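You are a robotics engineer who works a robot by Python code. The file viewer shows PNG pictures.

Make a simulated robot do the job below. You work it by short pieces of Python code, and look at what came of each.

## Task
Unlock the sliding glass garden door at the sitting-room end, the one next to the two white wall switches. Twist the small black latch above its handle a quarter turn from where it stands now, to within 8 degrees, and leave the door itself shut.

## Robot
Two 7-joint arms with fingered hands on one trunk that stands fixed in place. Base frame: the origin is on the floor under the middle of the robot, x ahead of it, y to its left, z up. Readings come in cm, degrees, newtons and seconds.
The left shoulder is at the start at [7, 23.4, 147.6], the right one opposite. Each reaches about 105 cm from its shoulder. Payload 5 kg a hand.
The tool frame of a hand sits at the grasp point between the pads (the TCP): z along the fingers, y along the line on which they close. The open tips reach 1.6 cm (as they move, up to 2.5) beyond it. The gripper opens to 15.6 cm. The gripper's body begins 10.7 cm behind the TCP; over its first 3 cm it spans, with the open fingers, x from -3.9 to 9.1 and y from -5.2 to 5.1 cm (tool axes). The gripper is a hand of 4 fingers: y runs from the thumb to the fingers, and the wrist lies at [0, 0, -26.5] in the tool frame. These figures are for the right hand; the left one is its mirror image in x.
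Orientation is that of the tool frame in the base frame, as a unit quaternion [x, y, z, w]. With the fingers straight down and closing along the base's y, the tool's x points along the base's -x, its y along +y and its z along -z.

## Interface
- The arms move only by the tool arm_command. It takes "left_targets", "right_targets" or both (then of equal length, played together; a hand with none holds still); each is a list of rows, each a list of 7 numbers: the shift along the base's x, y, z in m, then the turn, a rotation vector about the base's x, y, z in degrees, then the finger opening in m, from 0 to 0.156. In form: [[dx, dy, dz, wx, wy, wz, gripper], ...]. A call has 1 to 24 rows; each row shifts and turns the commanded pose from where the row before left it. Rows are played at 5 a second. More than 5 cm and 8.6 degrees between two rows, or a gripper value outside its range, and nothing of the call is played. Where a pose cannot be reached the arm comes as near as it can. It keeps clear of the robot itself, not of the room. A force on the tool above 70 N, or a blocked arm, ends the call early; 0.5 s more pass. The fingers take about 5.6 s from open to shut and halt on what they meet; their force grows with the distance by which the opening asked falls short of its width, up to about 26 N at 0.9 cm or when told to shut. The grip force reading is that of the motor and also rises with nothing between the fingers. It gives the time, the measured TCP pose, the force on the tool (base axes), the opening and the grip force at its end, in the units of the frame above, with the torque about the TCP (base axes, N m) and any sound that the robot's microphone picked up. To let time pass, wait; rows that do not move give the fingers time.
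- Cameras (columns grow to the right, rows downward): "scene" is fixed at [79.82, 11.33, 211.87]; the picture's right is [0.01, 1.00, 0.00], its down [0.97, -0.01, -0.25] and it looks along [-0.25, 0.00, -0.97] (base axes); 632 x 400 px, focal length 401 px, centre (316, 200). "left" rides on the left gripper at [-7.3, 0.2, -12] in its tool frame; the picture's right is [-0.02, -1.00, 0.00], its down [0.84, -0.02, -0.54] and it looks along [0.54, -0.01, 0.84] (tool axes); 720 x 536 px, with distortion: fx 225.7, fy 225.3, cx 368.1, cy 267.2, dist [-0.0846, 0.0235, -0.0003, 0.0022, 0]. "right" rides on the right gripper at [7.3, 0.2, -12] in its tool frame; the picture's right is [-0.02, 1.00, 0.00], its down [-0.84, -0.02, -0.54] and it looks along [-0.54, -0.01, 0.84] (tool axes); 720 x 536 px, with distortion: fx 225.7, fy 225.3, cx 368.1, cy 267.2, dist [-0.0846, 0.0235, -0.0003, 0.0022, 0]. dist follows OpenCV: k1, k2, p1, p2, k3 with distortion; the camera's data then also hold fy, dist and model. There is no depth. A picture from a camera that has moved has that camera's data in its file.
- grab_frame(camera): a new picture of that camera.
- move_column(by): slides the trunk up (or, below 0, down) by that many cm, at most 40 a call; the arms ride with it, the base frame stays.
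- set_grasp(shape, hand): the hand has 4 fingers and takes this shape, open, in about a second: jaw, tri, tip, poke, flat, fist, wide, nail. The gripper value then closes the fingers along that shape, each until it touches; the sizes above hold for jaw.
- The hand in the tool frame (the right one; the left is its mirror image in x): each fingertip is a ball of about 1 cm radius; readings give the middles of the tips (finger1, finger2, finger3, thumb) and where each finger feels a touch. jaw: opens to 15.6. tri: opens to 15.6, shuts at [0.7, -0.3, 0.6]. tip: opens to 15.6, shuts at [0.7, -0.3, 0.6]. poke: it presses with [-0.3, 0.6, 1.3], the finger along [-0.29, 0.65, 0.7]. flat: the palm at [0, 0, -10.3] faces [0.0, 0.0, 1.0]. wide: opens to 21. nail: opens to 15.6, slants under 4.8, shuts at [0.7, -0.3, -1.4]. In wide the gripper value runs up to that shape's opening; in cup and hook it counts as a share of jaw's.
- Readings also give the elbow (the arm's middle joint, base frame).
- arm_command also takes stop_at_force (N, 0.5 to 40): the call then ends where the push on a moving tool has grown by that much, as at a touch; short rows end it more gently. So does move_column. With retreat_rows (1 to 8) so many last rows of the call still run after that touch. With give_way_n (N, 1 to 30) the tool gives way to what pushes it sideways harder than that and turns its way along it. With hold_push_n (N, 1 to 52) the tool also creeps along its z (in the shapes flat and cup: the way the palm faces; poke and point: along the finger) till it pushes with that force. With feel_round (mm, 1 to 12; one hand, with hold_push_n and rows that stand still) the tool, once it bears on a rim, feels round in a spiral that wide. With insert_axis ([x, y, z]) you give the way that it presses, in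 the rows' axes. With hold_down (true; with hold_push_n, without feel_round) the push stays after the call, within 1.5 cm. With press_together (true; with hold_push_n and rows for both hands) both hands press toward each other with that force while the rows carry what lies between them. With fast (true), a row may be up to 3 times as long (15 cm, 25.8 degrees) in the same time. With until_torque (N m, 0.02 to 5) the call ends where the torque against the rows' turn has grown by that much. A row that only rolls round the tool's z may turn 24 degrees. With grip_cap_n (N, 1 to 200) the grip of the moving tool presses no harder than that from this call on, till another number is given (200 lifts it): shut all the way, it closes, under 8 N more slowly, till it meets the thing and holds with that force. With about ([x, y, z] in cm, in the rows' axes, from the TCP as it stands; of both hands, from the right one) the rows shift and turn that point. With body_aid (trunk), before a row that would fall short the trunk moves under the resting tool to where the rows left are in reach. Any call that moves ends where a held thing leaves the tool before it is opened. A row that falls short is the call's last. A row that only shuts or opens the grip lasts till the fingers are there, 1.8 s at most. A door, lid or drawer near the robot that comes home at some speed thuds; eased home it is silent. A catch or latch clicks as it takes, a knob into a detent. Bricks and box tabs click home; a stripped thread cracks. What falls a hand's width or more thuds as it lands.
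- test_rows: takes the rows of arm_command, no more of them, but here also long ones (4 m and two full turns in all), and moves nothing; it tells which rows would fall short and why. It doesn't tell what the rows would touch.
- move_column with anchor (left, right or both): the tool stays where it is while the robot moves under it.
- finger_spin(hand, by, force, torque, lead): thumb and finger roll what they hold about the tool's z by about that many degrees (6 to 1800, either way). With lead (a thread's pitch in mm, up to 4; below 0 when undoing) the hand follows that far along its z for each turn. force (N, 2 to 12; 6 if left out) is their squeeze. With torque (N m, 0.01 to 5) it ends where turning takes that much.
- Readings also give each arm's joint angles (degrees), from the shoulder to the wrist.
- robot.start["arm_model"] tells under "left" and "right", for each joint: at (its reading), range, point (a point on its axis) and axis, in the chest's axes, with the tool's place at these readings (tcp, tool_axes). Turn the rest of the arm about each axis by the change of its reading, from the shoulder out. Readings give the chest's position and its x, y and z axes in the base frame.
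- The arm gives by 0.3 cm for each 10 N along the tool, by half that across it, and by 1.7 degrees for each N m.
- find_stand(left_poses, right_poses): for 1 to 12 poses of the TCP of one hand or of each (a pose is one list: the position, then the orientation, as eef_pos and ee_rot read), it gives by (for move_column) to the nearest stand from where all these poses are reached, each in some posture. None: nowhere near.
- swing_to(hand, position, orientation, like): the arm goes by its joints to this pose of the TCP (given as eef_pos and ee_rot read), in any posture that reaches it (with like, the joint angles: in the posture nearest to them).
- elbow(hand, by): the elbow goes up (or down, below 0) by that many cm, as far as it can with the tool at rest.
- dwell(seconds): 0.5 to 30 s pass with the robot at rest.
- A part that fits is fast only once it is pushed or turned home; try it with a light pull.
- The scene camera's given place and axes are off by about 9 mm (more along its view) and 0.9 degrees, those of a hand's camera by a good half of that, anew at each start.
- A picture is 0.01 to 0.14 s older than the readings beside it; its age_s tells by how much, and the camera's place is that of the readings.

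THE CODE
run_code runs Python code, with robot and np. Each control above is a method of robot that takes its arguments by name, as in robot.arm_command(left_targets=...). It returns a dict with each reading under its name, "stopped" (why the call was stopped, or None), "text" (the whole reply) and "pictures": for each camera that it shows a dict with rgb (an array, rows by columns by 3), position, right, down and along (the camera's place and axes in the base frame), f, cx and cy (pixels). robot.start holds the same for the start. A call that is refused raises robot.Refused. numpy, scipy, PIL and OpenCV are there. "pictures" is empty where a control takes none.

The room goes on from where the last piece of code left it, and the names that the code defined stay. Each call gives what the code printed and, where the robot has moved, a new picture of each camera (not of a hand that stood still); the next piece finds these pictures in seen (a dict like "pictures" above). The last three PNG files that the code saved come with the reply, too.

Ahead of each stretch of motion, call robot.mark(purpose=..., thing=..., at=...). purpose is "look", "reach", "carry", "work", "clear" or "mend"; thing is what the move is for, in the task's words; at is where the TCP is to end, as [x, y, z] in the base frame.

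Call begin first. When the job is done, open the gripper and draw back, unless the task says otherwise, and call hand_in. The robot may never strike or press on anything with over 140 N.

Request:
begin()

```text
The code runs in /workdir/runs/start0.
time_s: 0.0
left_eef_pos: [46.7, 25.23, 144.27]
left_ee_rot: [0.004, 1.0, -0.001, -0.003]
left_contact_force: [0.3, 0.0, -0.1]
left_wrist_torque: [0.0, 0.01, 0.0]
left_opening: 15.6
left_finger_force: 0.0
left_shape: jaw
left_fingertips: [[-2.18, 8.74, 0.59], [2.16, 8.83, 0.61], [2.18, -8.78, 0.6], [-2.15, -8.81, 0.62]]
left_joint angles: [-2.4, 125.4, 17.3, 111.0, -51.0, 88.7, -63.4]
left_elbow: [10.86, 51.45, 168.49]
right_eef_pos: [42.6, -13.96, 142.09]
right_ee_rot: [-0.004, 1.0, 0.003, -0.002]
right_contact_force: [0.4, -0.4, -0.1]
right_wrist_torque: [0.01, 0.0, 0.0]
right_opening: 15.6
right_finger_force: 0.1
right_shape: jaw
right_fingertips: [[2.16, 8.72, 0.6], [-2.18, 8.66, 0.6], [-2.25, -8.72, 0.53], [2.2, -8.7, 0.63]]
right_joint angles: [-9.3, 145.7, 30.7, 117.8, -35.9, 76.1, 130.9]
right_elbow: [14.59, -41.92, 176.66]
trunk travel left (down, up): [-86.1, 7.9]
chest position: [-0.03, -2.9, 147.78]
chest axes: [[1.0, -0.0002, -0.0001], [0.0002, 0.9998, 0.0196], [0.0001, -0.0196, 0.9998]]
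at 0 s; pictures: scene, right, left
```

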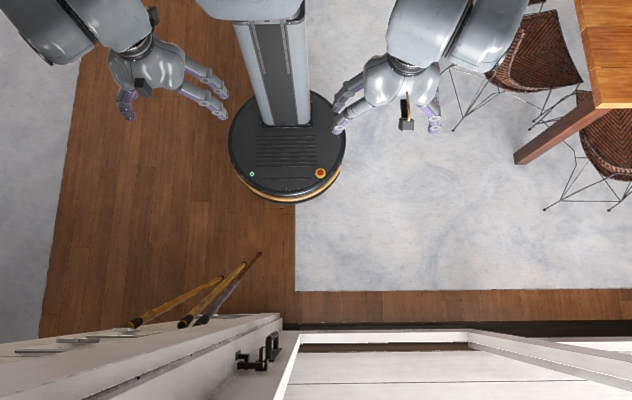

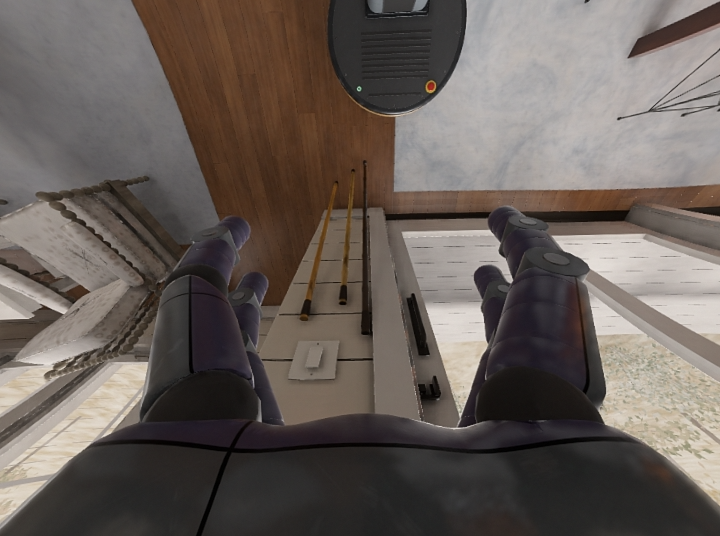

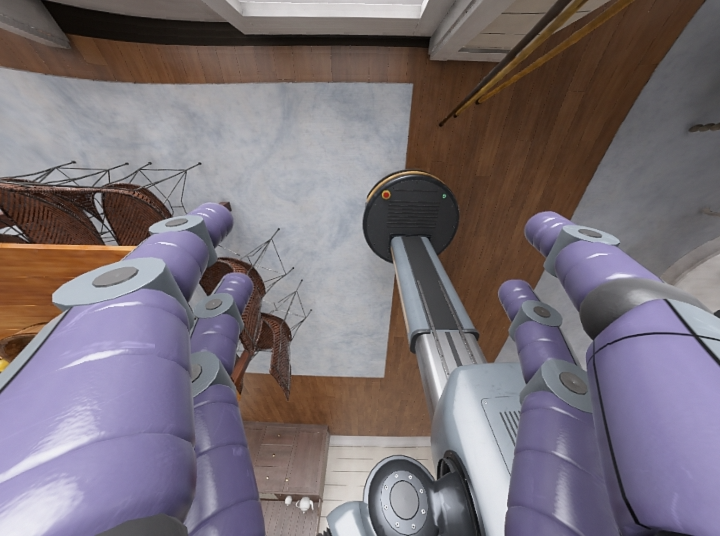

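```python
from PIL import Image
import cv2
S=robot.start
print(S.keys())
for k,p in S['pictures'].items():
    print(k,{a:(b if a!='rgb' else b.shape) for a,b in p.items()})
print(S['arm_model'])
def crop(p,box,s,name):
    im=Image.fromarray(np.asarray(p['rgb']).astype(np.uint8)).crop(box)
    im=im.resize((im.width*s,im.height*s),Image.BICUBIC); im.save(name)
crop(S['pictures']['scene'],(200,300,330,400),8,'a.png')
crop(S['pictures']['right'],(370,270,480,430),7,'b.png')
```

```text
dict_keys(['stopped', 'text', 'time_s', 'left_eef_pos', 'left_ee_rot', 'left_contact_force', 'left_wrist_torque', 'left_opening', 'left_finger_force', 'left_shape', 'left_fingertips', 'left_joint angles', 'left_elbow', 'right_eef_pos', 'right_ee_rot', 'right_contact_force', 'right_wrist_torque', 'right_opening', 'right_finger_force', 'right_shape', 'right_fingertips', 'right_joint angles', 'right_elbow', 'trunk travel left (down, up)', 'chest position', 'chest axes', 'pictures', 'arm_model'])
scene {'position': array([ 79.82,  11.33, 211.87]), 'right': array([0.0069, 1.    , 0.    ]), 'down': array([ 0.9676, -0.0067, -0.2526]), 'along': array([-0.2526,  0.0017, -0.9676]), 'f': 401.2, 'cx': 316.0, 'cy': 200.0, 'age_s': 0.049, 'rgb': (400, 632, 3)}
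right {'position': array([ 35.39, -13.89, 154.03]), 'right': array([0.0186, 0.9998, 0.0053]), 'down': array([ 0.8396, -0.0185,  0.5429]), 'along': array([ 0.5429, -0.0057, -0.8398]), 'f': 225.7, 'cx': 368.1, 'cy': 267.2, 'fy': 225.3, 'dist': array([-0.0846,  0.0235, -0.0003,  0.0022,  0.    ]), 'model': 'radial', 'age_s': 0.024, 'rgb': (536, 720, 3)}
left {'position': array([ 54.04,  25.31, 156.12]), 'right': array([ 1.760e-02, -9.998e-01,  1.000e-04]), 'down': array([-0.8351, -0.0147,  0.55  ]), 'along': array([-0.5499, -0.0098, -0.8352]), 'f': 225.7, 'cx': 368.1, 'cy': 267.2, 'fy': 225.3, 'dist': array([-0.0846,  0.0235, -0.0003,  0.0022,  0.    ]), 'model': 'radial', 'age_s': 0.024, 'rgb': (536, 720, 3)}
{'left': {'at': [-2.41, 125.36, 17.35, 110.99, -51.04, 88.72, -63.42], 'range': [[-66.0, 170.0], [-23.0, 147.0], [-147.0, 147.0], [2.0, 144.0], [-164.0, 164.0], [-115.0, 115.0], [-172.0, 172.0]], 'point': [[6.98, 18.58, -0.58], [6.98, 26.24, -0.73], [7.24, 34.95, 5.2], [11.0, 54.73, 19.7], [24.26, 50.94, 21.55], [46.8, 31.86, 21.56], [46.77, 31.64, 16.06]], 'axis': [[0.0, -0.9998, 0.0196], [0.9991, -0.0008, -0.0419], [-0.0242, -0.8267, -0.5622], [0.2653, 0.5369, -0.8009], [-0.8912, 0.4535, 0.0088], [0.4529, 0.8907, -0.038], [0.0052, 0.04, 0.9992]], 'slides': [False, False, False, False, False, False, False], 'tcp': [46.66, 30.8, -4.88], 'tool_axes': [[-1.0, 0.0064, 0.0049], [0.0062, 0.9992, -0.0401], [-0.0052, -0.04, -0.9992]]}, 'right': {'at': [-9.26, 145.71, 30.68, 117.81, -35.88, 76.1, 130.87], 'range': [[-66.0, 170.0], [-23.0, 147.0], [-147.0, 147.0], [2.0, 144.0], [-164.0, 164.0], [-115.0, 115.0], [-172.0, 172.0]], 'point': [[6.98, -12.81, 0.04], [6.98, -20.47, 0.19], [8.38, -26.24, 8.9], [14.59, -38.31, 29.67], [26.21, -30.72, 28.71], [42.72, -7.5, 20.96], [42.7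, -7.68, 15.46]], 'axis': [[0.0, -0.9998, 0.0196], [-0.987, 0.0031, 0.1608], [0.1329, -0.5473, 0.8263], [-0.4257, 0.7214, 0.5462], [0.7297, 0.6307, -0.2643], [-0.6586, 0.7522, -0.0233], [-0.0034, -0.034, -0.9994]], 'slides': [False, False, False, False, False, False, False], 'tcp': [42.62, -8.4, -5.49], 'tool_axes': [[-1.0, -0.0054, 0.0036], [-0.0056, 0.9994, -0.034], [-0.0034, -0.034, -0.9994]]}}
at 0 s; pictures: a.png, b.png
```

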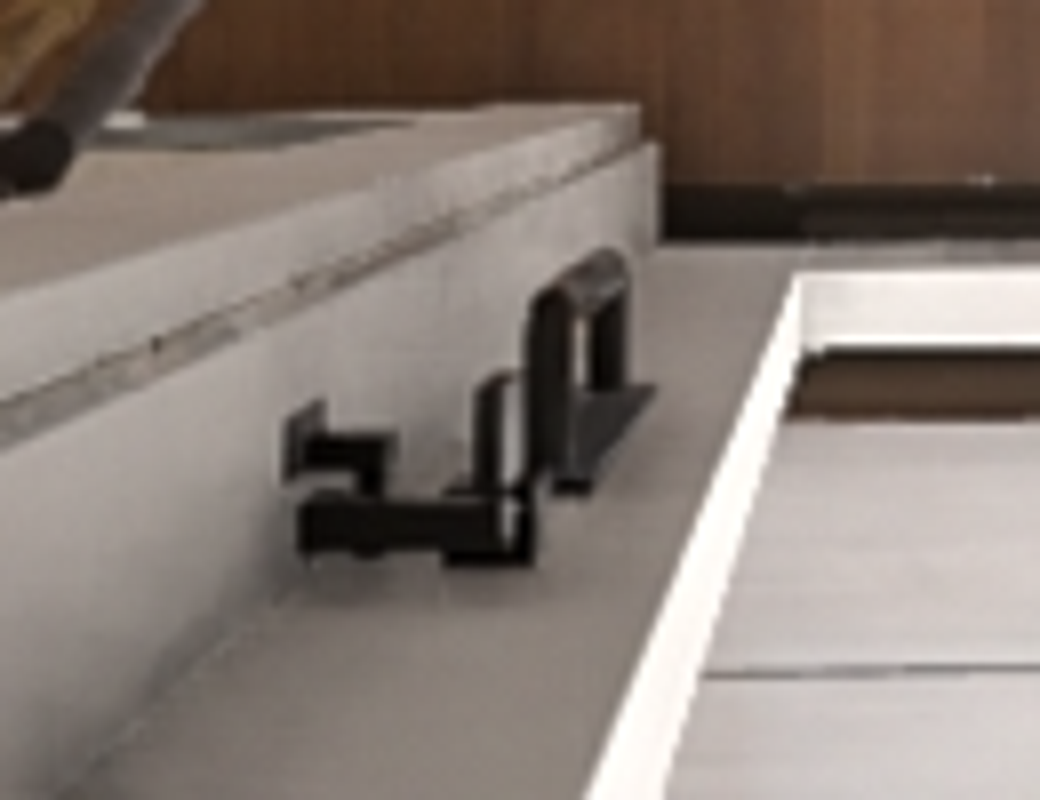

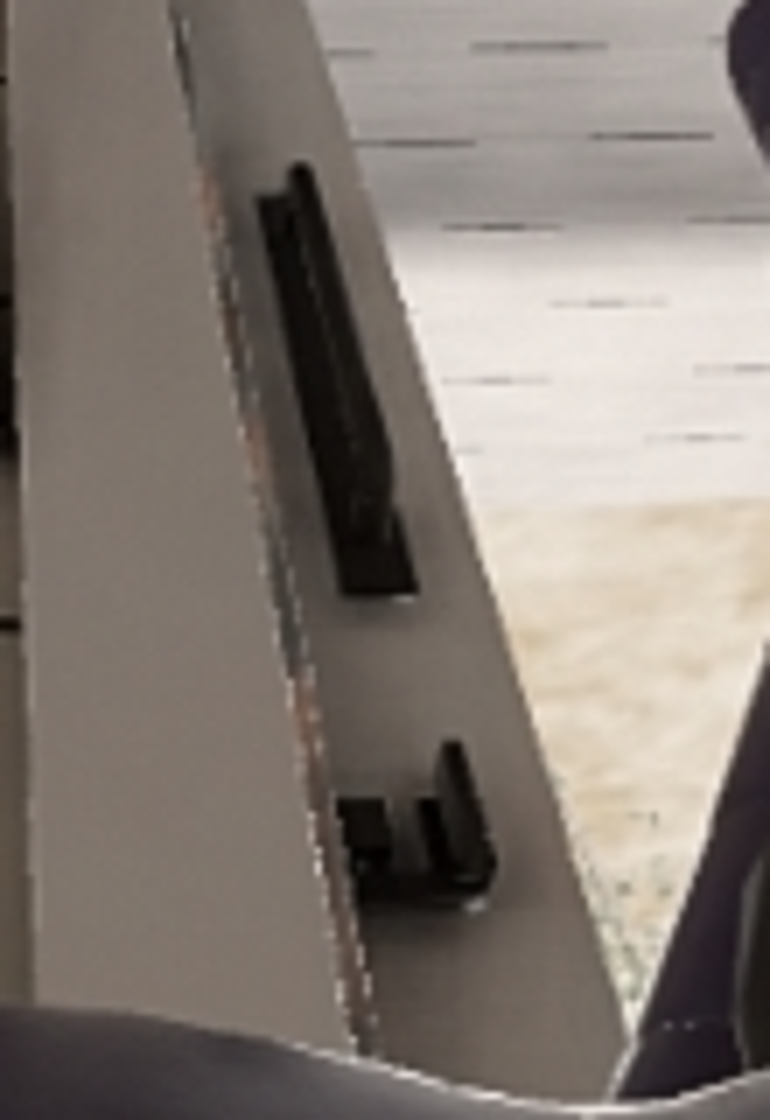

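```python
from scipy.spatial.transform import Rotation as R
def ray(p,u,v):
    if 'dist' in p:
        K=np.array([[p['f'],0,p['cx']],[0,p['fy'],p['cy']],[0,0,1]])
        x,y=cv2.undistortPointsIter(np.array([[[u,v]]],float),K,np.array(p['dist']),None,None,(3,100,1e-9))[0,0]
    else:
        x,y=(u-p['cx'])/p['f'],(v-p['cy'])/p['f']
    d=x*np.array(p['right'])+y*np.array(p['down'])+np.array(p['along'])
    return np.array(p['position']),d/np.linalg.norm(d)
def proj(p,X):
    X=np.atleast_2d(X)-p['position']
    c=np.stack([X@p['right'],X@p['down'],X@p['along']],1)
    if 'dist' in p:
        K=np.array([[p['f'],0,p['cx']],[0,p['fy'],p['cy']],[0,0,1]])
        return cv2.projectPoints(c,np.zeros(3),np.zeros(3),K,np.array(p['dist']))[0][:,0]
    return c[:,:2]/c[:,2:]*p['f']+[p['cx'],p['cy']]
def tri(*rs):
    A=np.zeros((3,3));b=np.zeros(3)
    for o,d in rs:
        M=np.eye(3)-np.outer(d,d);A+=M;b+=M@o
    X=np.linalg.solve(A,b)
    return X.round(2),[round(float(np.linalg.norm(np.cross(X-o,d))),2) for o,d in rs]
def hit(r,ax,v):
    o,d=r; return (o+d*(v-o[ax])/d[ax]).round(2)
P0=S['pictures'];sc=P0['scene'];rc=P0['right']
A=lambda x,y:ray(sc,200+x/8-.5,300+y/8-.5)
B=lambda x,y:ray(rc,370+x/7-.5,270+y/7-.5)
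print('wing top outer',tri(A(490,385),B(475,830)))
print('wing bottom outer',tri(A(505,372),B(452,742)))
print('plate top +y',tri(A(535,562),B(490,900)))
print('handle plate top +y',tri(A(590,492),B(418,595)))
print('handle plate top -y',tri(A(552,492),B(340,595)))
print('handle plate bottom',tri(A(655,385),B(310,195)))
print('keeper',tri(A(395,432),B(385,800)))
print('floor: door bottom',hit(A(700,243),2,0),hit(A(640,105),2,0),hit(A(655,145),2,0))
crop(rc,(260,150,480,430),4,'b.png')
crop(sc,(0,240,330,400),4,'a.png')
```

```text
wing top outer (array([ 87.81,   0.85, 126.44]), [0.72, 0.72])
wing bottom outer (array([ 87.8 ,   0.83, 123.22]), [0.73, 0.73])
plate top +y (array([ 91.93,   2.05, 126.78]), [0.64, 0.64])
handle plate top +y (array([ 91.86,   2.19, 114.23]), [0.73, 0.73])
handle plate top -y (array([9.2330e+01, 9.0000e-02, 1.1339e+02]), [0.26, 0.26])
handle plate bottom (array([91.4 ,  1.93, 89.41]), [0.71, 0.71])
keeper (array([ 89.1 ,  -1.71, 124.59]), [0.79, 0.79])
floor: door bottom [91.96 -3.36  0.  ] [83.57 -7.27  0.  ] [86.02 -6.28  0.  ]
at 0 s; pictures: b.png, a.png
```

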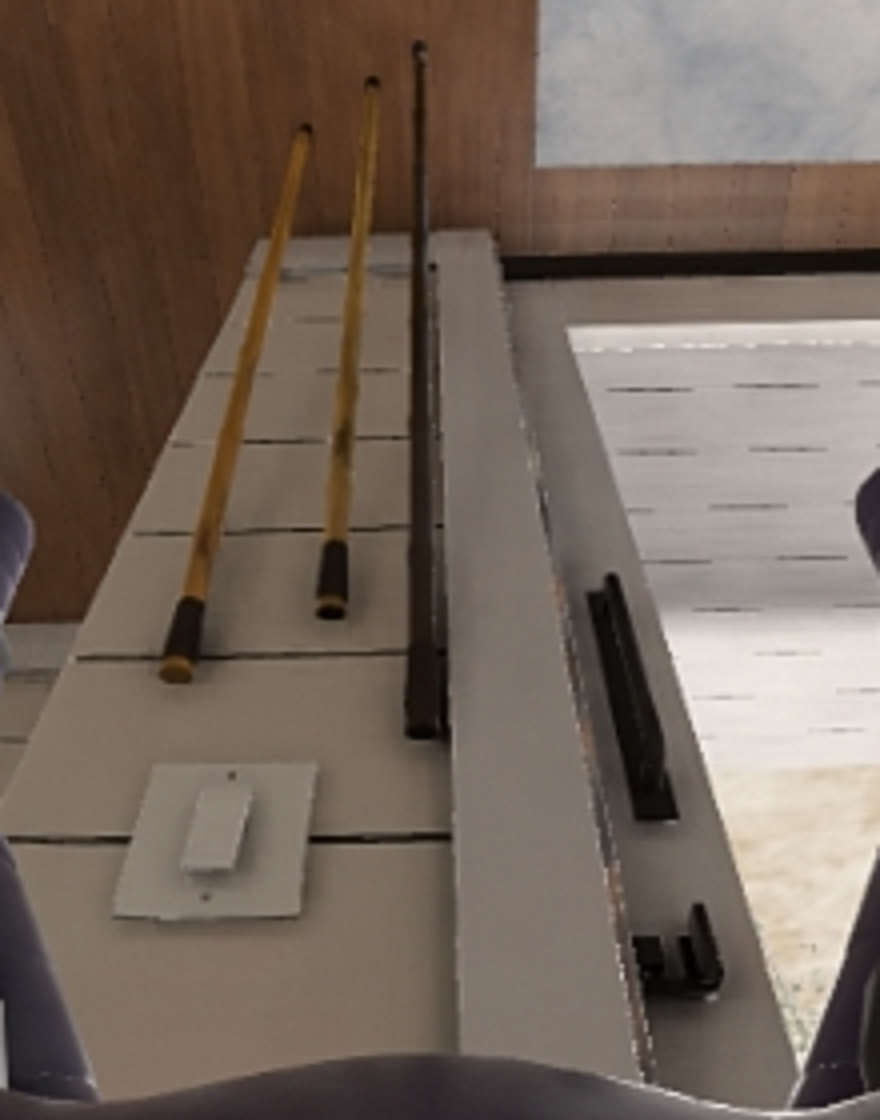

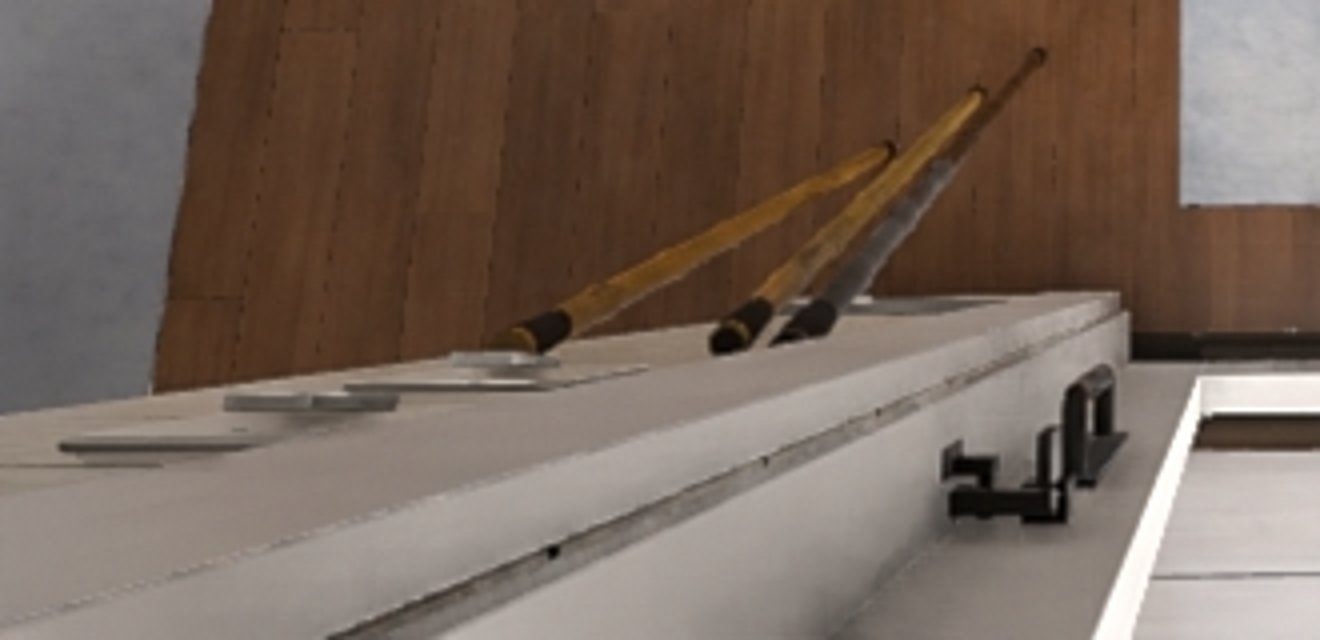

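```python
def avg(cam,n=8):
    ps=[robot.grab_frame(camera=cam)['pictures'][cam] for i in range(n)]
    p=dict(ps[-1]);p['rgb']=np.mean([q['rgb'] for q in ps],0);return p
def cropg(p,box,s,name,g=0.5):
    a=(np.clip(np.asarray(p['rgb'],float)/255,0,1)**g*255).astype(np.uint8)
    im=Image.fromarray(a).crop(box);im=im.resize((im.width*s,im.height*s),Image.BICUBIC);im.save(name);return im
sc0=avg('scene');rc0=avg('right')
cropg(sc0,(228,325,288,380),16,'a.png',.55)
cropg(rc0,(408,365,453,410),20,'b.png',.5)
def rows_to(cur,pos,rot,g0,g1,n):
    p0=np.array(cur['left_eef_pos']);r0=R.from_quat(cur['left_ee_rot'])
    w=(rot*r0.inv()).as_rotvec(degrees=True);d=(np.array(pos)-p0)/100
    return [list(d/n)+list(w/n)+[g0+(g1-g0)*(i+1)/n] for i in range(n)]
Rg=R.from_matrix(np.array([[0,0,-1],[0,1,0],[1,0,0]]).T)
print(Rg.as_quat())
rows=rows_to(S,[74,1,125],Rg,.156,.05,1)+[[.145,0,0,0,0,0,.05]]
print(robot.test_rows(left_targets=rows+[[0,0,0,-95,0,0,.05],[-.15,0,0,0,0,0,.05]])['text'])
print(robot.test_rows(left_targets=rows+[[0,0,0,95,0,0,.05],[-.15,0,0,0,0,0,.05]])['text'])
```

```text
[0.         0.70710678 0.         0.70710678]
left hand would fall short: row 1, 2, 3, 4 (row 1: joint 1, 2 at its end (1 is at the shoulder); short by 7.0 cm and 15.0 degrees; another posture of the arm reaches the last pose; with body_aid the robot looks for a place from which the rows are in reach)
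left fingertips at the last pose, as now bent (base frame): [[73.9, 2.5, 115.8], [73.9, -1.9, 116.1], [73.9, -0.3, 133.7], [73.9, 4.0, 133.3]]
left hand would fall short: row 1, 2, 3, 4 (row 1: joint 1, 2 at its end (1 is at the shoulder); short by 7.0 cm and 15.0 degrees; another posture of the arm reaches the last pose; with body_aid the robot looks for a place from which the rows are in reach)
left fingertips at the last pose, as now bent (base frame): [[73.9, -1.9, 133.3], [73.9, 2.5, 133.7], [73.9, 4.0, 116.1], [73.9, -0.3, 115.7]]
at 0 s; pictures: scene, a.png, b.png
```

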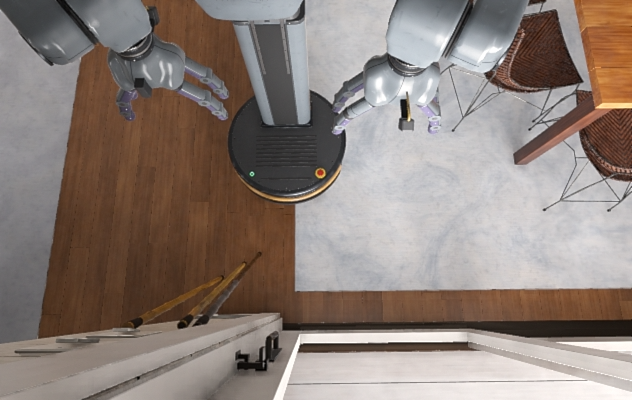

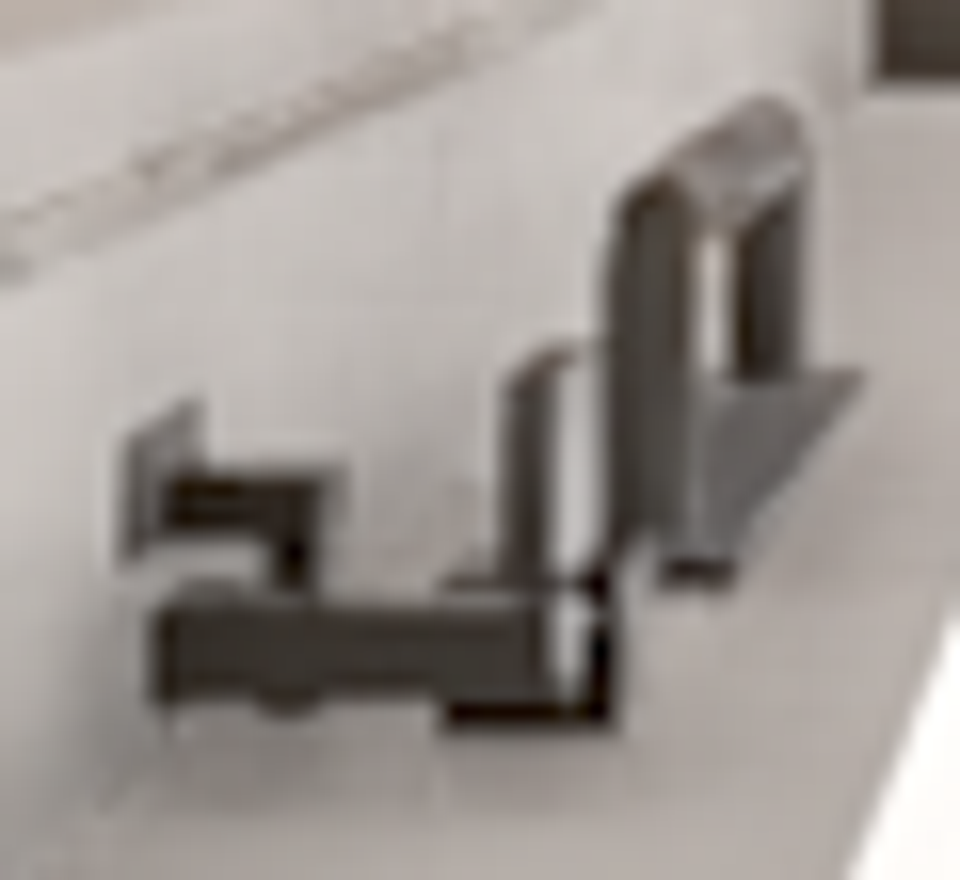

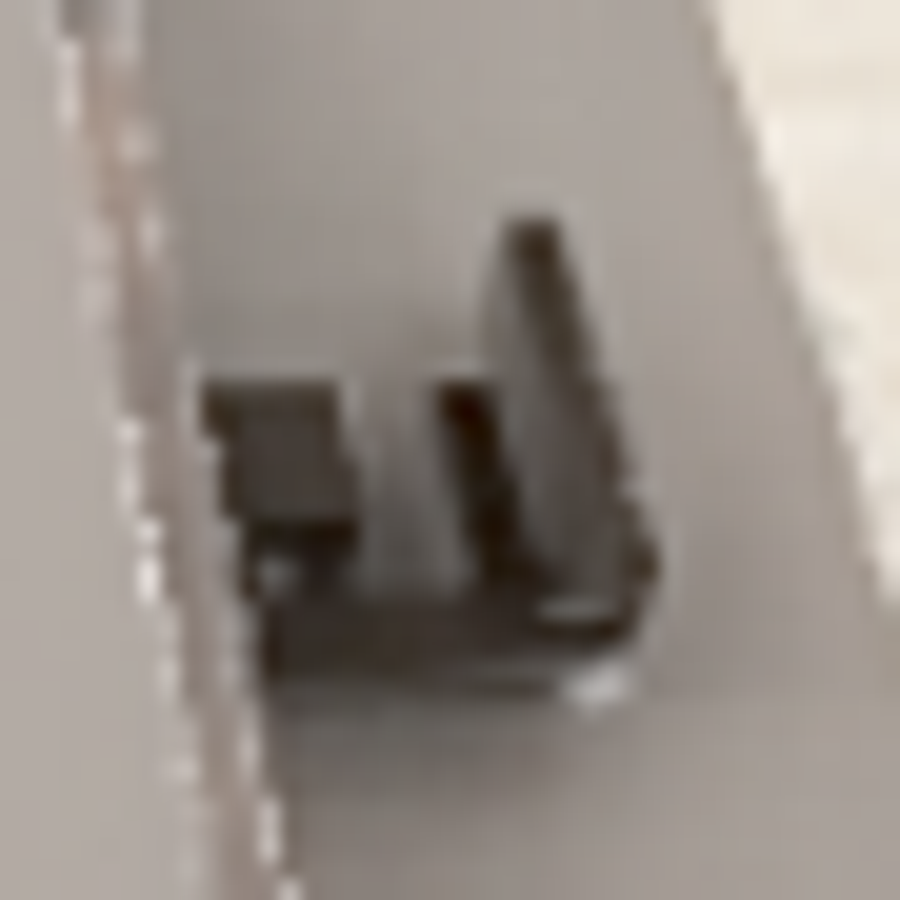

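```python
def rows_to(cur,pos,rot,g0,g1,n,h='left'):
    p0=np.array(cur[h+'_eef_pos']);r0=R.from_quat(cur[h+'_ee_rot'])
    w=(rot*r0.inv()).as_rotvec(degrees=True);d=(np.array(pos)-p0)/100
    return [[float(x) for x in list(d/n)+list(w/n)+[g0+(g1-g0)*(i+1)/n]] for i in range(n)]
for h in['left','right']:
  for roll in [0,179.,-179.]:
    Rr=R.from_rotvec([roll,0,0],degrees=True)*Rg
    rows=rows_to(S,[74,1,125],Rr,.156,.05,1,h)+[[.145,0,0,0,0,0,.05]]
    print(h,roll,robot.test_rows(**{h+'_targets':rows+[[0,0,0,-95,0,0,.05],[-.15,0,0,0,0,0,.05]]})['text'].split('\n')[0])
    Re=R.from_rotvec([-90,0,0],degrees=True)*Rr
    print('  ',robot.find_stand(**{h+'_poses':[[74,1,125]+list(Rr.as_quat()),[89,1,125]+list(Rr.as_quat()),[89,1,125]+list(Re.as_quat()),[74,1,125]+list(Re.as_quat())]})['text'])
def fk(h,q,cur=S):
    m=S['arm_model'][h];Rm=np.eye(3);t=np.zeros(3);pts=[]
    for a,p,ax,qq in zip(m['at'],m['point'],m['axis'],q):
        p=np.array(p);pts.append(Rm@p+t)
        r=R.from_rotvec(np.array(ax)*(qq-a),degrees=True).as_matrix()
        t=t+Rm@(p-r@p);Rm=Rm@r
    C=np.array(cur['chest axes']).T;c=np.array(cur['chest position'])
    return C@(Rm@m['tcp']+t)+c, C@Rm@np.array(m['tool_axes']).T,[C@p+c for p in pts]
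print(fk('left',S['left_joint angles']))
```

```text
left 0 left hand would fall short: row 1, 2, 3, 4 (row 1: joint 1, 2 at its end (1 is at the shoulder); short by 7.0 cm and 15.0 degrees; another posture of the arm reaches the last pose; with body_aid the robot looks for a place from which the rows are in reach)
   by: -10.0
left 179.0 left hand would fall short: row 1, 2, 3, 4 (row 1: joint 2, 6 at its end (1 is at the shoulder); short by 26.7 cm and 116.0 degrees; another posture of the arm reaches the last pose; with body_aid the robot looks for a place from which the rows are in reach)
   by: -10.0
left -179.0 left hand would fall short: row 1, 2, 3, 4 (row 1: joint 1, 2 at its end (1 is at the shoulder); short by 5.1 cm and 22.0 degrees; another posture of the arm reaches the last pose; with body_aid the robot looks for a place from which the rows are in reach)
   by: -10.0
right 0 right hand would fall short: row 1, 2, 3, 4 (row 1: joint 1, 7 at its end (1 is at the shoulder); short by 18.5 cm and 43.0 degrees; another posture of the arm reaches the last pose; with body_aid the robot looks for a place from which the rows are in reach)
   by: -10.0
right 179.0 right hand would fall short: row 1, 2, 3, 4 (row 1: joint 1, 7 at its end (1 is at the shoulder); short by 13.4 cm and 62.0 degrees; another posture of the arm reaches the last pose; with body_aid the robot looks for a place from which the rows are in reach)
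   by: -20.0
right -179.0 right hand would fall short: row 1, 2, 3, 4 (row 1: joint 1, 2, 6 at its end (1 is at the shoulder); short by 30.5 cm and 141.0 degrees; another posture of the arm reaches the last pose; with body_aid the robot looks for a place from which the rows are in reach)
   by: -20.0
(array([ 46.6256201 ,  27.97760114, 143.48265953]), array([[-0.99999905,  0.00567603, -0.00593913],
       [ 0.00579606,  0.99978887, -0.02042391],
       [ 0.00577015, -0.02052548, -0.99977974]]), [array([  6.953658,  15.686256, 147.563586]), array([  6.95517497,  23.347664  , 147.563752  ]), array([  7.21669554,  31.93537802, 153.66929289]), array([ 10.98082675,  51.41755826, 168.56568977]), array([ 24.24266604,  47.59253005, 170.3283843 ]), array([ 46.7851775 ,  28.51959528, 169.93802876]), array([ 46.75110901,  28.40734974, 164.43484211])])
at 0 s; pictures: scene
```

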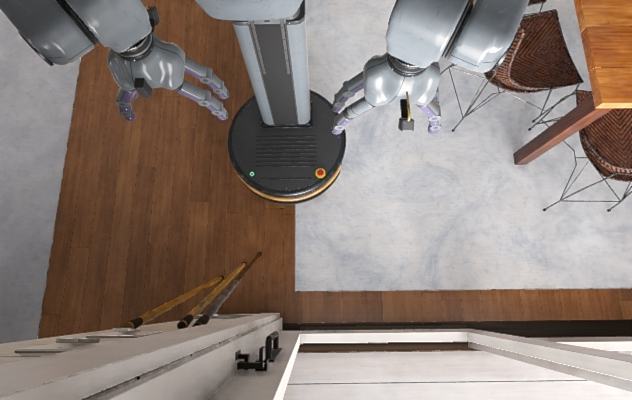

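```python
A=lambda x,y:ray(sc0,228+x/16-.5,325+y/16-.5)
B=lambda x,y:ray(rc0,408+x/20-.5,365+y/20-.5)
print(hit(B(533,218),0,87.8),hit(B(620,520),0,87.8),hit(B(435,380),0,91.8),hit(B(630,700),0,91.8))
for n,xy in dict(wo=(505,385),wo2=(555,385),wi=(530,580),hook=(155,650),pl1=(442,730),pl2=(620,730),kp=(125,440),kp2=(120,560)).items(): print(n,hit(A(*xy),2,127))
from scipy.optimize import least_squares
rng=np.array(S['arm_model']['left']['range']);q0=np.array(S['left_joint angles'])
Cc=np.array(S['chest axes']).T
def fk2(q):
    p,Rm,pts=fk('left',q);return Cc@p,Cc@Rm,[Cc@x for x in pts]
print(fk2(q0)[:2])
def ik(pos,rot,qi,w=0.002):
    def f(q):
        p,Rm,_=fk2(q);return np.r_[p-pos,(R.from_matrix(Rm)*rot.inv()).as_rotvec(degrees=True),w*(q-qi)]
    s=least_squares(f,np.clip(qi,rng[:,0]+4,rng[:,1]-4),bounds=(rng[:,0]+3,rng[:,1]-3));return s.x,np.abs(s.fun[:6]).max()
for qi in [q0,[0,70,17,110,-50,40,-60],[10,45,17,110,-50,0,-60],[10,45,17,110,-90,40,0],[10,30,17,110,0,0,-90]]:
    q,e=ik(np.array([72,2,125]),Rg,np.array(qi,float));print(q.round(0),round(e,3),fk2(q)[2][3].round(0))
    print('   ',[fk2(q0+(q-q0)*s)[0].round(0).tolist() for s in np.linspace(0,1,7)])
    q2,e=ik(np.array([89,1,125]),Rg,q);print('   ',q2.round(0),e)
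```

```text
[ 87.8    1.6  122.92] [ 87.8    1.71 126.79] [ 91.8    0.98 122.77] [ 91.8    2.46 126.98]
wo [ 8.82e+01 -8.00e-02  1.27e+02]
wo2 [ 88.2    0.54 127.  ]
wi [ 90.47   0.29 127.  ]
hook [ 91.25  -4.31 127.  ]
pl1 [ 92.19  -0.74 127.  ]
pl2 [ 92.21   1.45 127.  ]
kp [ 88.81  -4.79 127.  ]
kp2 [ 90.2   -4.79 127.  ]
(array([ 46.64556388,  25.15042037, 143.99766142]), array([[-9.99997318e-01,  5.87393589e-03, -6.04319228e-03],
       [ 5.88180980e-03,  9.99990080e-01, -8.22951959e-04],
       [ 5.98259388e-03, -9.26075898e-04, -9.99979498e-01]]))
[ -60.  144.   58.  124. -161.   76.   23.] 9.868 [ 34.  39. 162.]
    [[47.0, 25.0, 144.0], [51.0, 29.0, 139.0], [55.0, 30.0, 137.0], [61.0, 29.0, 135.0], [66.0, 24.0, 135.0], [69.0, 15.0, 134.0], [70.0, 5.0, 134.0]]
    [ -63.  144.   58.  103. -161.   55.   16.] 11.053270487989323
[ -63.  144.   29.  123.  -14.  -78. -130.] 5.445 [ 34.  40. 159.]
    [[47.0, 25.0, 144.0], [54.0, 15.0, 139.0], [61.0, 7.0, 137.0], [66.0, 2.0, 135.0], [70.0, 0.0, 134.0], [72.0, 3.0, 133.0], [70.0, 7.0, 130.0]]
    [ -63.  144.   33.  106.  -13.  -59. -129.] 8.806445755528042
[  44.   39.  -81.  107.  -43.  -69. -169.] 0.001 [ 28.  41. 128.]
    [[47.0, 25.0, 144.0], [57.0, 25.0, 141.0], [66.0, 25.0, 139.0], [73.0, 24.0, 136.0], [77.0, 20.0, 132.0], [77.0, 12.0, 128.0], [72.0, 2.0, 125.0]]
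    [  55.   25.  -79.   76.  -39.  -52. -163.] 0.00045458608258286404
[ -12.  -20.   -4.  111. -161.    9. -128.] 2.312 [  3.   9. 115.]
    [[47.0, 25.0, 144.0], [55.0, 29.0, 136.0], [61.0, 29.0, 127.0], [66.0, 25.0, 120.0], [69.0, 19.0, 116.0], [71.0, 11.0, 117.0], [72.0, 4.0, 123.0]]
    [  19.  -20.    6.   77. -161.    5. -129.] 2.1306983148555356
[  44.   39.  -81.  107.  -43.  -69. -169.] 0.001 [ 28.  41. 128.]
    [[47.0, 25.0, 144.0], [57.0, 25.0, 141.0], [66.0, 25.0, 139.0], [73.0, 24.0, 136.0], [77.0, 20.0, 132.0], [77.0, 12.0, 128.0], [72.0, 2.0, 125.0]]
    [  55.   25.  -79.   76.  -39.  -52. -163.] 0.0004545891490010945
at 0 s; pictures: none, as the robot has not moved
```

```python
def fkh(h,q):
    p,Rm,pts=fk(h,q);return Cc@p,Cc@Rm,[Cc@x for x in pts]
def ikh(h,pos,rot,qi,w=0.002):
    def f(q):
        p,Rm,_=fkh(h,q);return np.r_[p-pos,(R.from_matrix(Rm)*rot.inv()).as_rotvec(degrees=True),w*(q-qi)]
    s=least_squares(f,np.clip(qi,rng[:,0]+4,rng[:,1]-4),bounds=(rng[:,0]+3,rng[:,1]-3),max_nfev=40);return s.x,np.abs(s.fun[:6]).max()
rs=np.random.RandomState(0)
for h,roll in [('left',0),('left',180),('right',0),('right',180)]:
    Rr=R.from_rotvec([roll,0,0],degrees=True)*Rg;qq=np.array(S[h+'_joint angles']);sol=[]
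    for i in range(22):
        q,e=ikh(h,np.array([70,2,125]),Rr,rs.uniform(rng[:,0],rng[:,1])*0.8)
        if e<.05: sol.append(q)
    sol.sort(key=lambda q:np.linalg.norm(q-qq))
    print(h,roll)
    for q in sol[:8]: print('  ',q.round(0),round(np.linalg.norm(q-qq)),fkh(h,q)[2][3].round(0))
```

```text
left 0
   [ 15.  28. -40. 123. 140.  55. -27.] 228 [ 17.  36. 118.]
   [  5.  18. -30. 123. 139.  46. -37.] 229 [ 13.  30. 115.]
   [  4.  18. -30. 123. 139.  46. -38.] 229 [ 12.  30. 115.]
   [ -0.  11. -25. 123. 139.  41. -45.] 232 [ 10.  27. 113.]
   [ -2.   8. -23. 123. 140.  38. -48.] 234 [  9.  25. 113.]
   [ -2.   8. -23. 123. 140.  38. -48.] 234 [  9.  25. 113.]
   [  44.   41.  -82.  110.  -44.  -71. -169.] 236 [ 27.  41. 128.]
   [  44.   41.  -82.  110.  -44.  -71. -169.] 236 [ 27.  41. 128.]
left 180
   [ -7.  -4. -27. 107. -71. -28. -28.] 185 [  6.  17. 113.]
   [-12. -18. -21. 107. -74. -17. -38.] 186 [  3.   9. 115.]
   [-13. -20. -20. 107. -74. -16. -40.] 186 [  3.   8. 115.]
   [ 13.  25. -49. 108. -58. -52.  -8.] 194 [ 16.  34. 117.]
   [ 15.  27. -51. 108. -57. -54.  -6.] 196 [ 17.  35. 117.]
   [ 18.  29. -55. 109. -56. -57.  -4.] 199 [ 19.  36. 119.]
   [ 27.  35. -64. 109. -51. -62.   2.] 207 [ 22.  39. 122.]
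   [ 53.  42. -92. 110. -40. -74.  16.] 234 [ 30.  42. 131.]
right 0
   [ -7. -14. -25. 116. 127.  30. 121.] 239 [  6. -16. 113.]
   [ 11.   8. -48.  99. -67. -51. -15.] 254 [ 16. -28. 113.]
   [ 18.  14. -56. 100. -62. -57. -11.] 254 [ 19. -31. 114.]
   [  9.   6. -46.  99. -69. -49. -16.] 254 [ 15. -27. 113.]
   [  7.   3. -44.  99. -71. -46. -18.] 255 [ 14. -25. 112.]
   [  7.   3. -44.  99. -71. -46. -18.] 255 [ 14. -25. 112.]
   [  3.  -2. -39.  99. -75. -41. -20.] 256 [ 11. -22. 112.]
   [  2.  -3. -39.  99. -76. -41. -20.] 256 [ 11. -22. 112.]
right 180
   [  2.  -3. -39.  99. -76. -40. 159.] 208 [ 11. -22. 112.]
   [ -3. -10. -33.  99. -82. -33. 157.] 209 [  8. -17. 113.]
   [ -4. -12. -32.  99. -83. -32. 157.] 209 [  7. -17. 113.]
   [ 11.   7. -48.  99. -68. -50. 164.] 210 [ 16. -28. 113.]
   [ 18.  14. -56. 100. -62. -58. 169.] 214 [ 20. -31. 115.]
   [ 32.  23. -58. 115. 139.  69. -21.] 280 [ 26. -37. 119.]
   [ 11.  10. -40. 116. 130.  52. -37.] 283 [ 16. -29. 113.]
   [  7.   6. -37. 116. 129.  48. -40.] 286 [ 14. -27. 113.]
at 0 s; pictures: none, as the robot has not moved
```

```python
q,e=ikh('left',np.array([70,1.5,125]),Rg,np.array([56,42,-95,110,-40,-74,-162.]));print(q.round(1),e);qpre=q
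for s in np.linspace(0,1,9):
    p,Rm,pts=fkh('left',q0+(q-q0)*s);print(p.round(0),Rm[:,2].round(2),Rm[:,1].round(2),pts[3].round(0),pts[5].round(0))
for x in(78,84,89):
    q,e=ikh('left',np.array([x,1,125]),Rg,q);print(q.round(1),e)
```

```text
[  55.8   41.2  -94.7  110.3  -38.6  -75.6 -163.2] 1.4024727238304258e-05
[ 47.  25. 144.] [-0.01 -0.   -1.  ] [ 0.01  1.   -0.  ] [ 11.  48. 170.] [ 47.  25. 170.]
[ 54.  25. 141.] [ 0.25 -0.32 -0.91] [ 0.1   0.95 -0.31] [  9.  52. 164.] [ 47.  34. 166.]
[ 61.  25. 140.] [ 0.5  -0.51 -0.7 ] [ 0.22  0.85 -0.47] [  8.  54. 157.] [ 48.  39. 159.]
[ 68.  25. 139.] [ 0.7  -0.56 -0.44] [ 0.3   0.79 -0.53] [  9.  56. 151.] [ 49.  40. 150.]
[ 73.  24. 136.] [ 0.84 -0.49 -0.23] [ 0.33  0.79 -0.51] [ 12.  55. 144.] [ 50.  37. 142.]
[ 76.  20. 133.] [ 0.93 -0.37 -0.09] [ 0.28  0.84 -0.47] [ 16.  53. 139.] [ 51.  30. 136.]
[ 76.  14. 130.] [ 0.97 -0.23 -0.04] [ 0.2   0.9  -0.38] [ 21.  50. 135.] [ 51.  21. 131.]
[ 74.   8. 127.] [ 0.99 -0.11 -0.02] [ 0.1   0.97 -0.23] [ 26.  46. 133.] [ 48.  11. 127.]
[ 70.   2. 125.] [ 1.  0. -0.] [0. 1. 0.] [ 30.  41. 132.] [ 44.   2. 125.]
[  59.2   35.8  -92.7   97.7  -35.3  -67.7 -161.2] 0.00014458541562589744
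[  61.7   31.3  -91.9   86.9  -33.9  -61.3 -159.1] 0.0001354832015891816
[  63.7   26.7  -91.6   76.5  -33.5  -55.6 -156.8] 0.00014763278821305903
at 0 s; pictures: none, as the robot has not moved
```

```python
robot.mark(purpose="reach",thing="small black latch above the door handle",at=[70,1.5,125])
r=robot.swing_to(hand='left',position=[70,1.5,125],orientation=[float(x) for x in Rg.as_quat()],like=[float(x) for x in qpre])
print(r['text'])
```

```text
time_s: 6.5
left_eef_pos: [70.03, 1.5, 125.02]
left_ee_rot: [0.0, 0.708, -0.001, 0.706]
left_contact_force: [0.1, 0.4, -0.7]
left_wrist_torque: [0.0, 0.0, -0.01]
left_opening: 15.6
left_finger_force: 0.0
left_shape: jaw
left_fingertips: [[-2.18, 8.74, 0.59], [2.16, 8.83, 0.61], [2.18, -8.78, 0.6], [-2.15, -8.81, 0.62]]
left_joint angles: [56.2, 41.2, -95.3, 110.3, -38.4, -75.6, -162.8]
left_elbow: [30.8, 44.34, 131.46]
right_eef_pos: [42.49, -13.69, 141.84]
right_ee_rot: [-0.004, 1.0, 0.003, -0.002]
right_contact_force: [-0.5, -0.5, 0.3]
right_wrist_torque: [-0.02, 0.0, 0.0]
right_opening: 15.6
right_finger_force: 0.1
right_shape: jaw
right_fingertips: [[2.16, 8.72, 0.6], [-2.18, 8.66, 0.6], [-2.25, -8.72, 0.53], [2.2, -8.7, 0.63]]
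right_joint angles: [-9.4, 145.7, 30.8, 118.2, -35.8, 75.8, 131.1]
right_elbow: [14.49, -41.85, 176.47]
trunk travel left (down, up): [-86.1, 7.9]
chest position: [-0.02, -2.9, 147.79]
chest axes: [[1.0, 0.0, -0.0002], [0.0, 0.9998, 0.0195], [0.0002, -0.0195, 0.9998]]
at 6 s; pictures: scene, left
```

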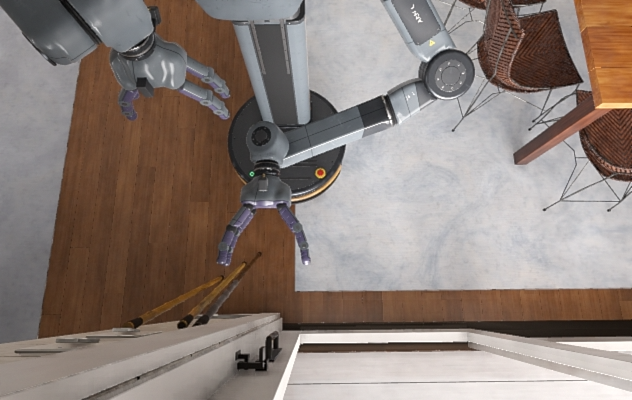

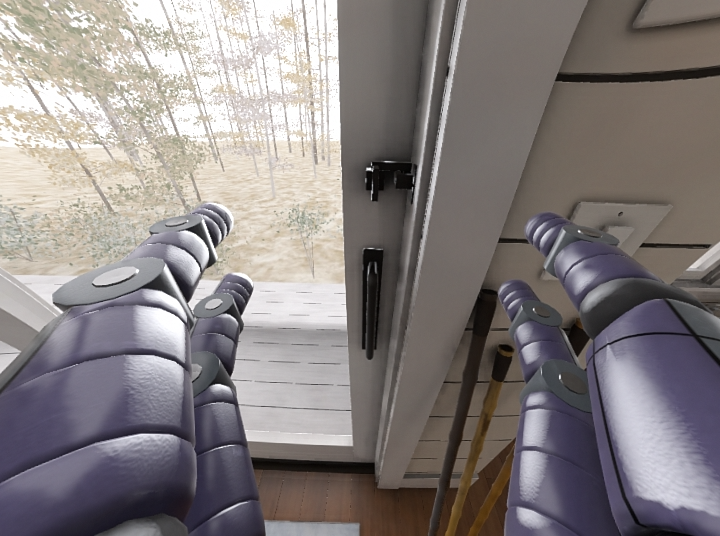

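```python
l1=avg('left');sc1=avg('scene')
print({k:v for k,v in l1.items() if k!='rgb'})
cropg(l1,(355,150,425,210),15,'a.png',.55)
cropg(sc1,(200,200,330,390),6,'b.png',.7)
T=np.array(r['left_eef_pos']);Rt=R.from_quat(r['left_ee_rot'])
tips=T+Rt.apply(r['left_fingertips']);print(tips,proj(l1,tips),proj(sc1,tips))
```

```text
{'position': array([ 57.97,   1.89, 132.33]), 'right': array([-7.000e-04, -9.997e-01,  2.400e-02]), 'down': array([-0.5483, -0.0196, -0.8361]), 'along': array([ 0.8363, -0.0138, -0.5481]), 'f': 225.7, 'cx': 368.1, 'cy': 267.2, 'fy': 225.3, 'dist': array([-0.0846,  0.0235, -0.0003,  0.0022,  0.    ]), 'model': 'radial', 'age_s': 0.036}
[[ 70.63851068  10.24222591 127.18594113]
 [ 70.64635617  10.32606748 122.8457788 ]
 [ 70.61142687  -7.28391137 122.85075039]
 [ 70.64363763  -7.30782385 127.18071467]] [[229.56602112 221.30001441]
 [246.76345771 278.56469912]
 [492.30104812 283.44955414]
 [514.45553758 227.52101523]] [[310.51881605 259.58870062]
 [311.15944784 261.76528077]
 [231.2613565  262.15965292]
 [226.92539942 260.19712826]]
at 6 s; pictures: a.png, b.png
```

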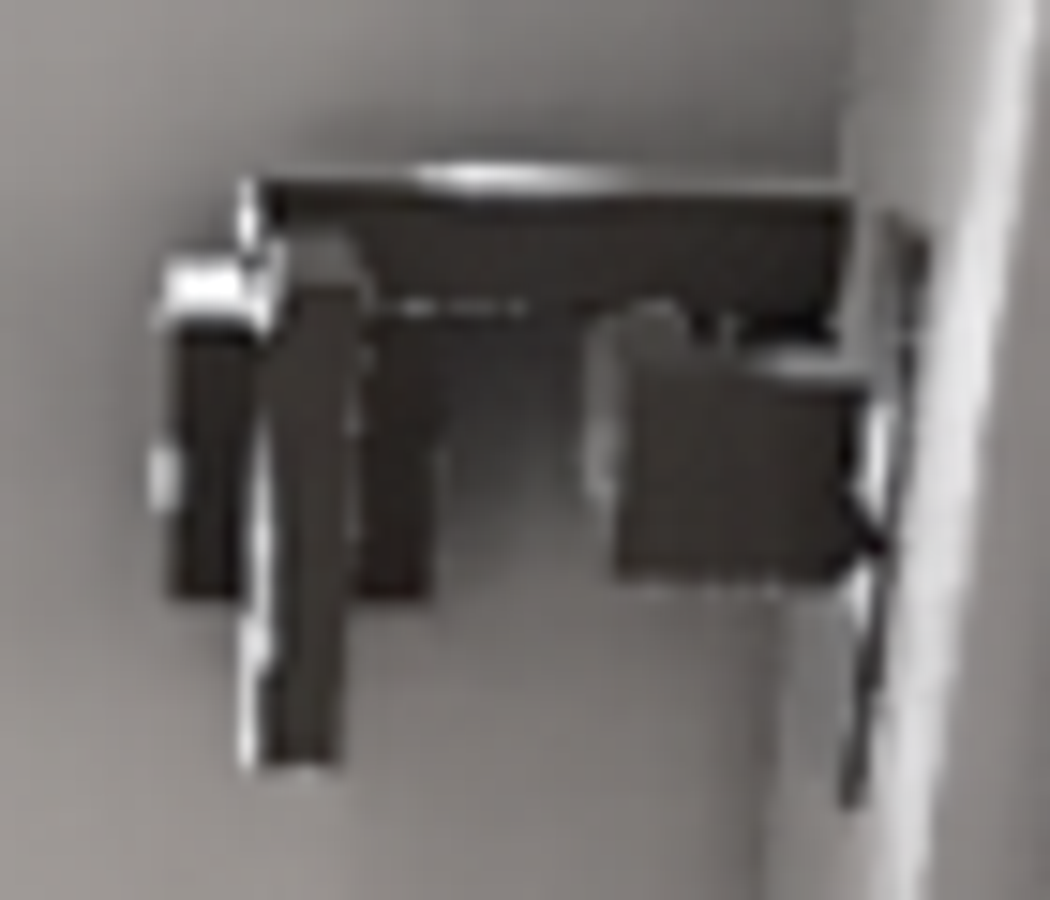

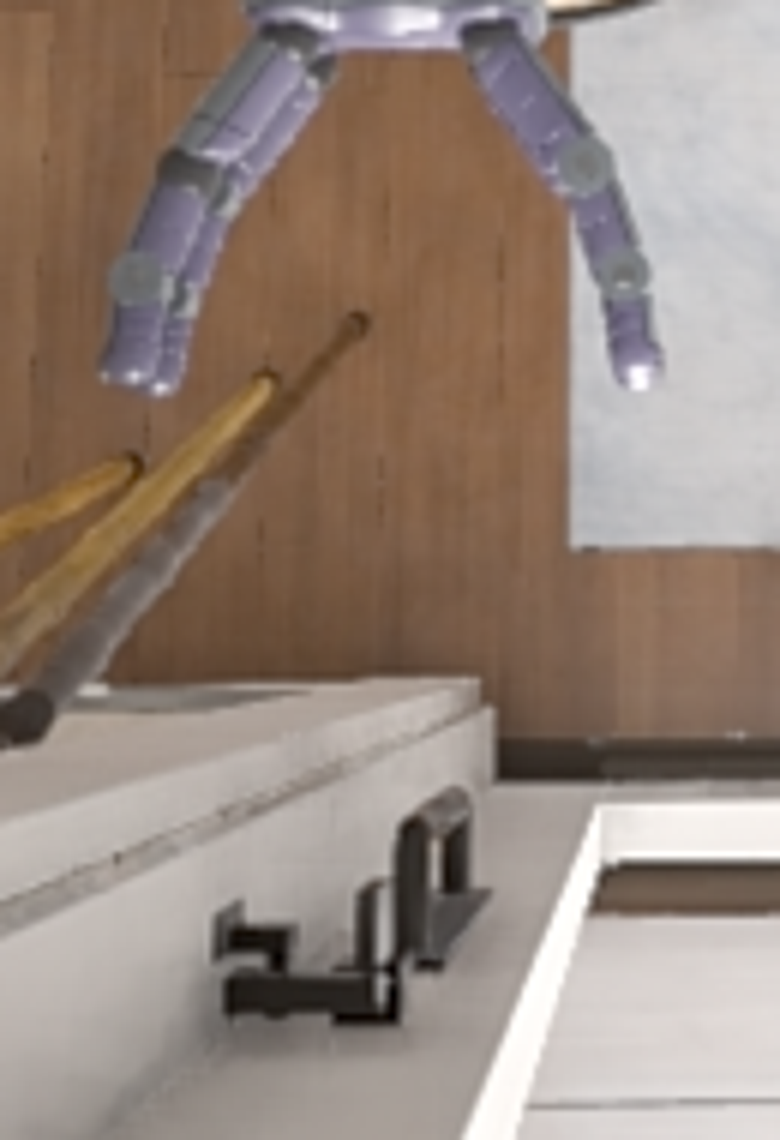

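```python
from PIL import ImageDraw
def over(p,box,s,name,pts=(),g=.7,rad=None):
    im=cropg(p,box,s,name,g);d=ImageDraw.Draw(im)
    for u,v in pts:
        x,y=(u+.5-box[0])*s,(v+.5-box[1])*s;d.ellipse([x-3,y-3,x+3,y+3],fill='red')
    im.save(name)
over(l1,(150,185,280,335),7,'a.png',proj(l1,tips))
over(l1,(480,195,610,345),7,'b.png',proj(l1,tips))
L=lambda x,y:ray(l1,355+x/15-.5,150+y/15-.5)
print('wing bottom',tri(L(298,768),B(533,218)))
print('plate bottom -y',tri(L(435,603),B(435,380)))
print('keeper bottom +y',tri(L(615,580),B(335,380)))
print('wing top',tri(L(318,285),A(528,385)))
```

```text
wing bottom (array([ 85.73,   0.95, 124.09]), [0.08, 0.08])
plate bottom -y (array([ 87.52,  -0.21, 125.05]), [0.11, 0.11])
keeper bottom +y (array([ 86.6 ,  -1.62, 125.51]), [0.11, 0.11])
wing top (array([ 88.15,   0.54, 127.47]), [0.27, 0.27])
at 6 s; pictures: a.png, b.png
```

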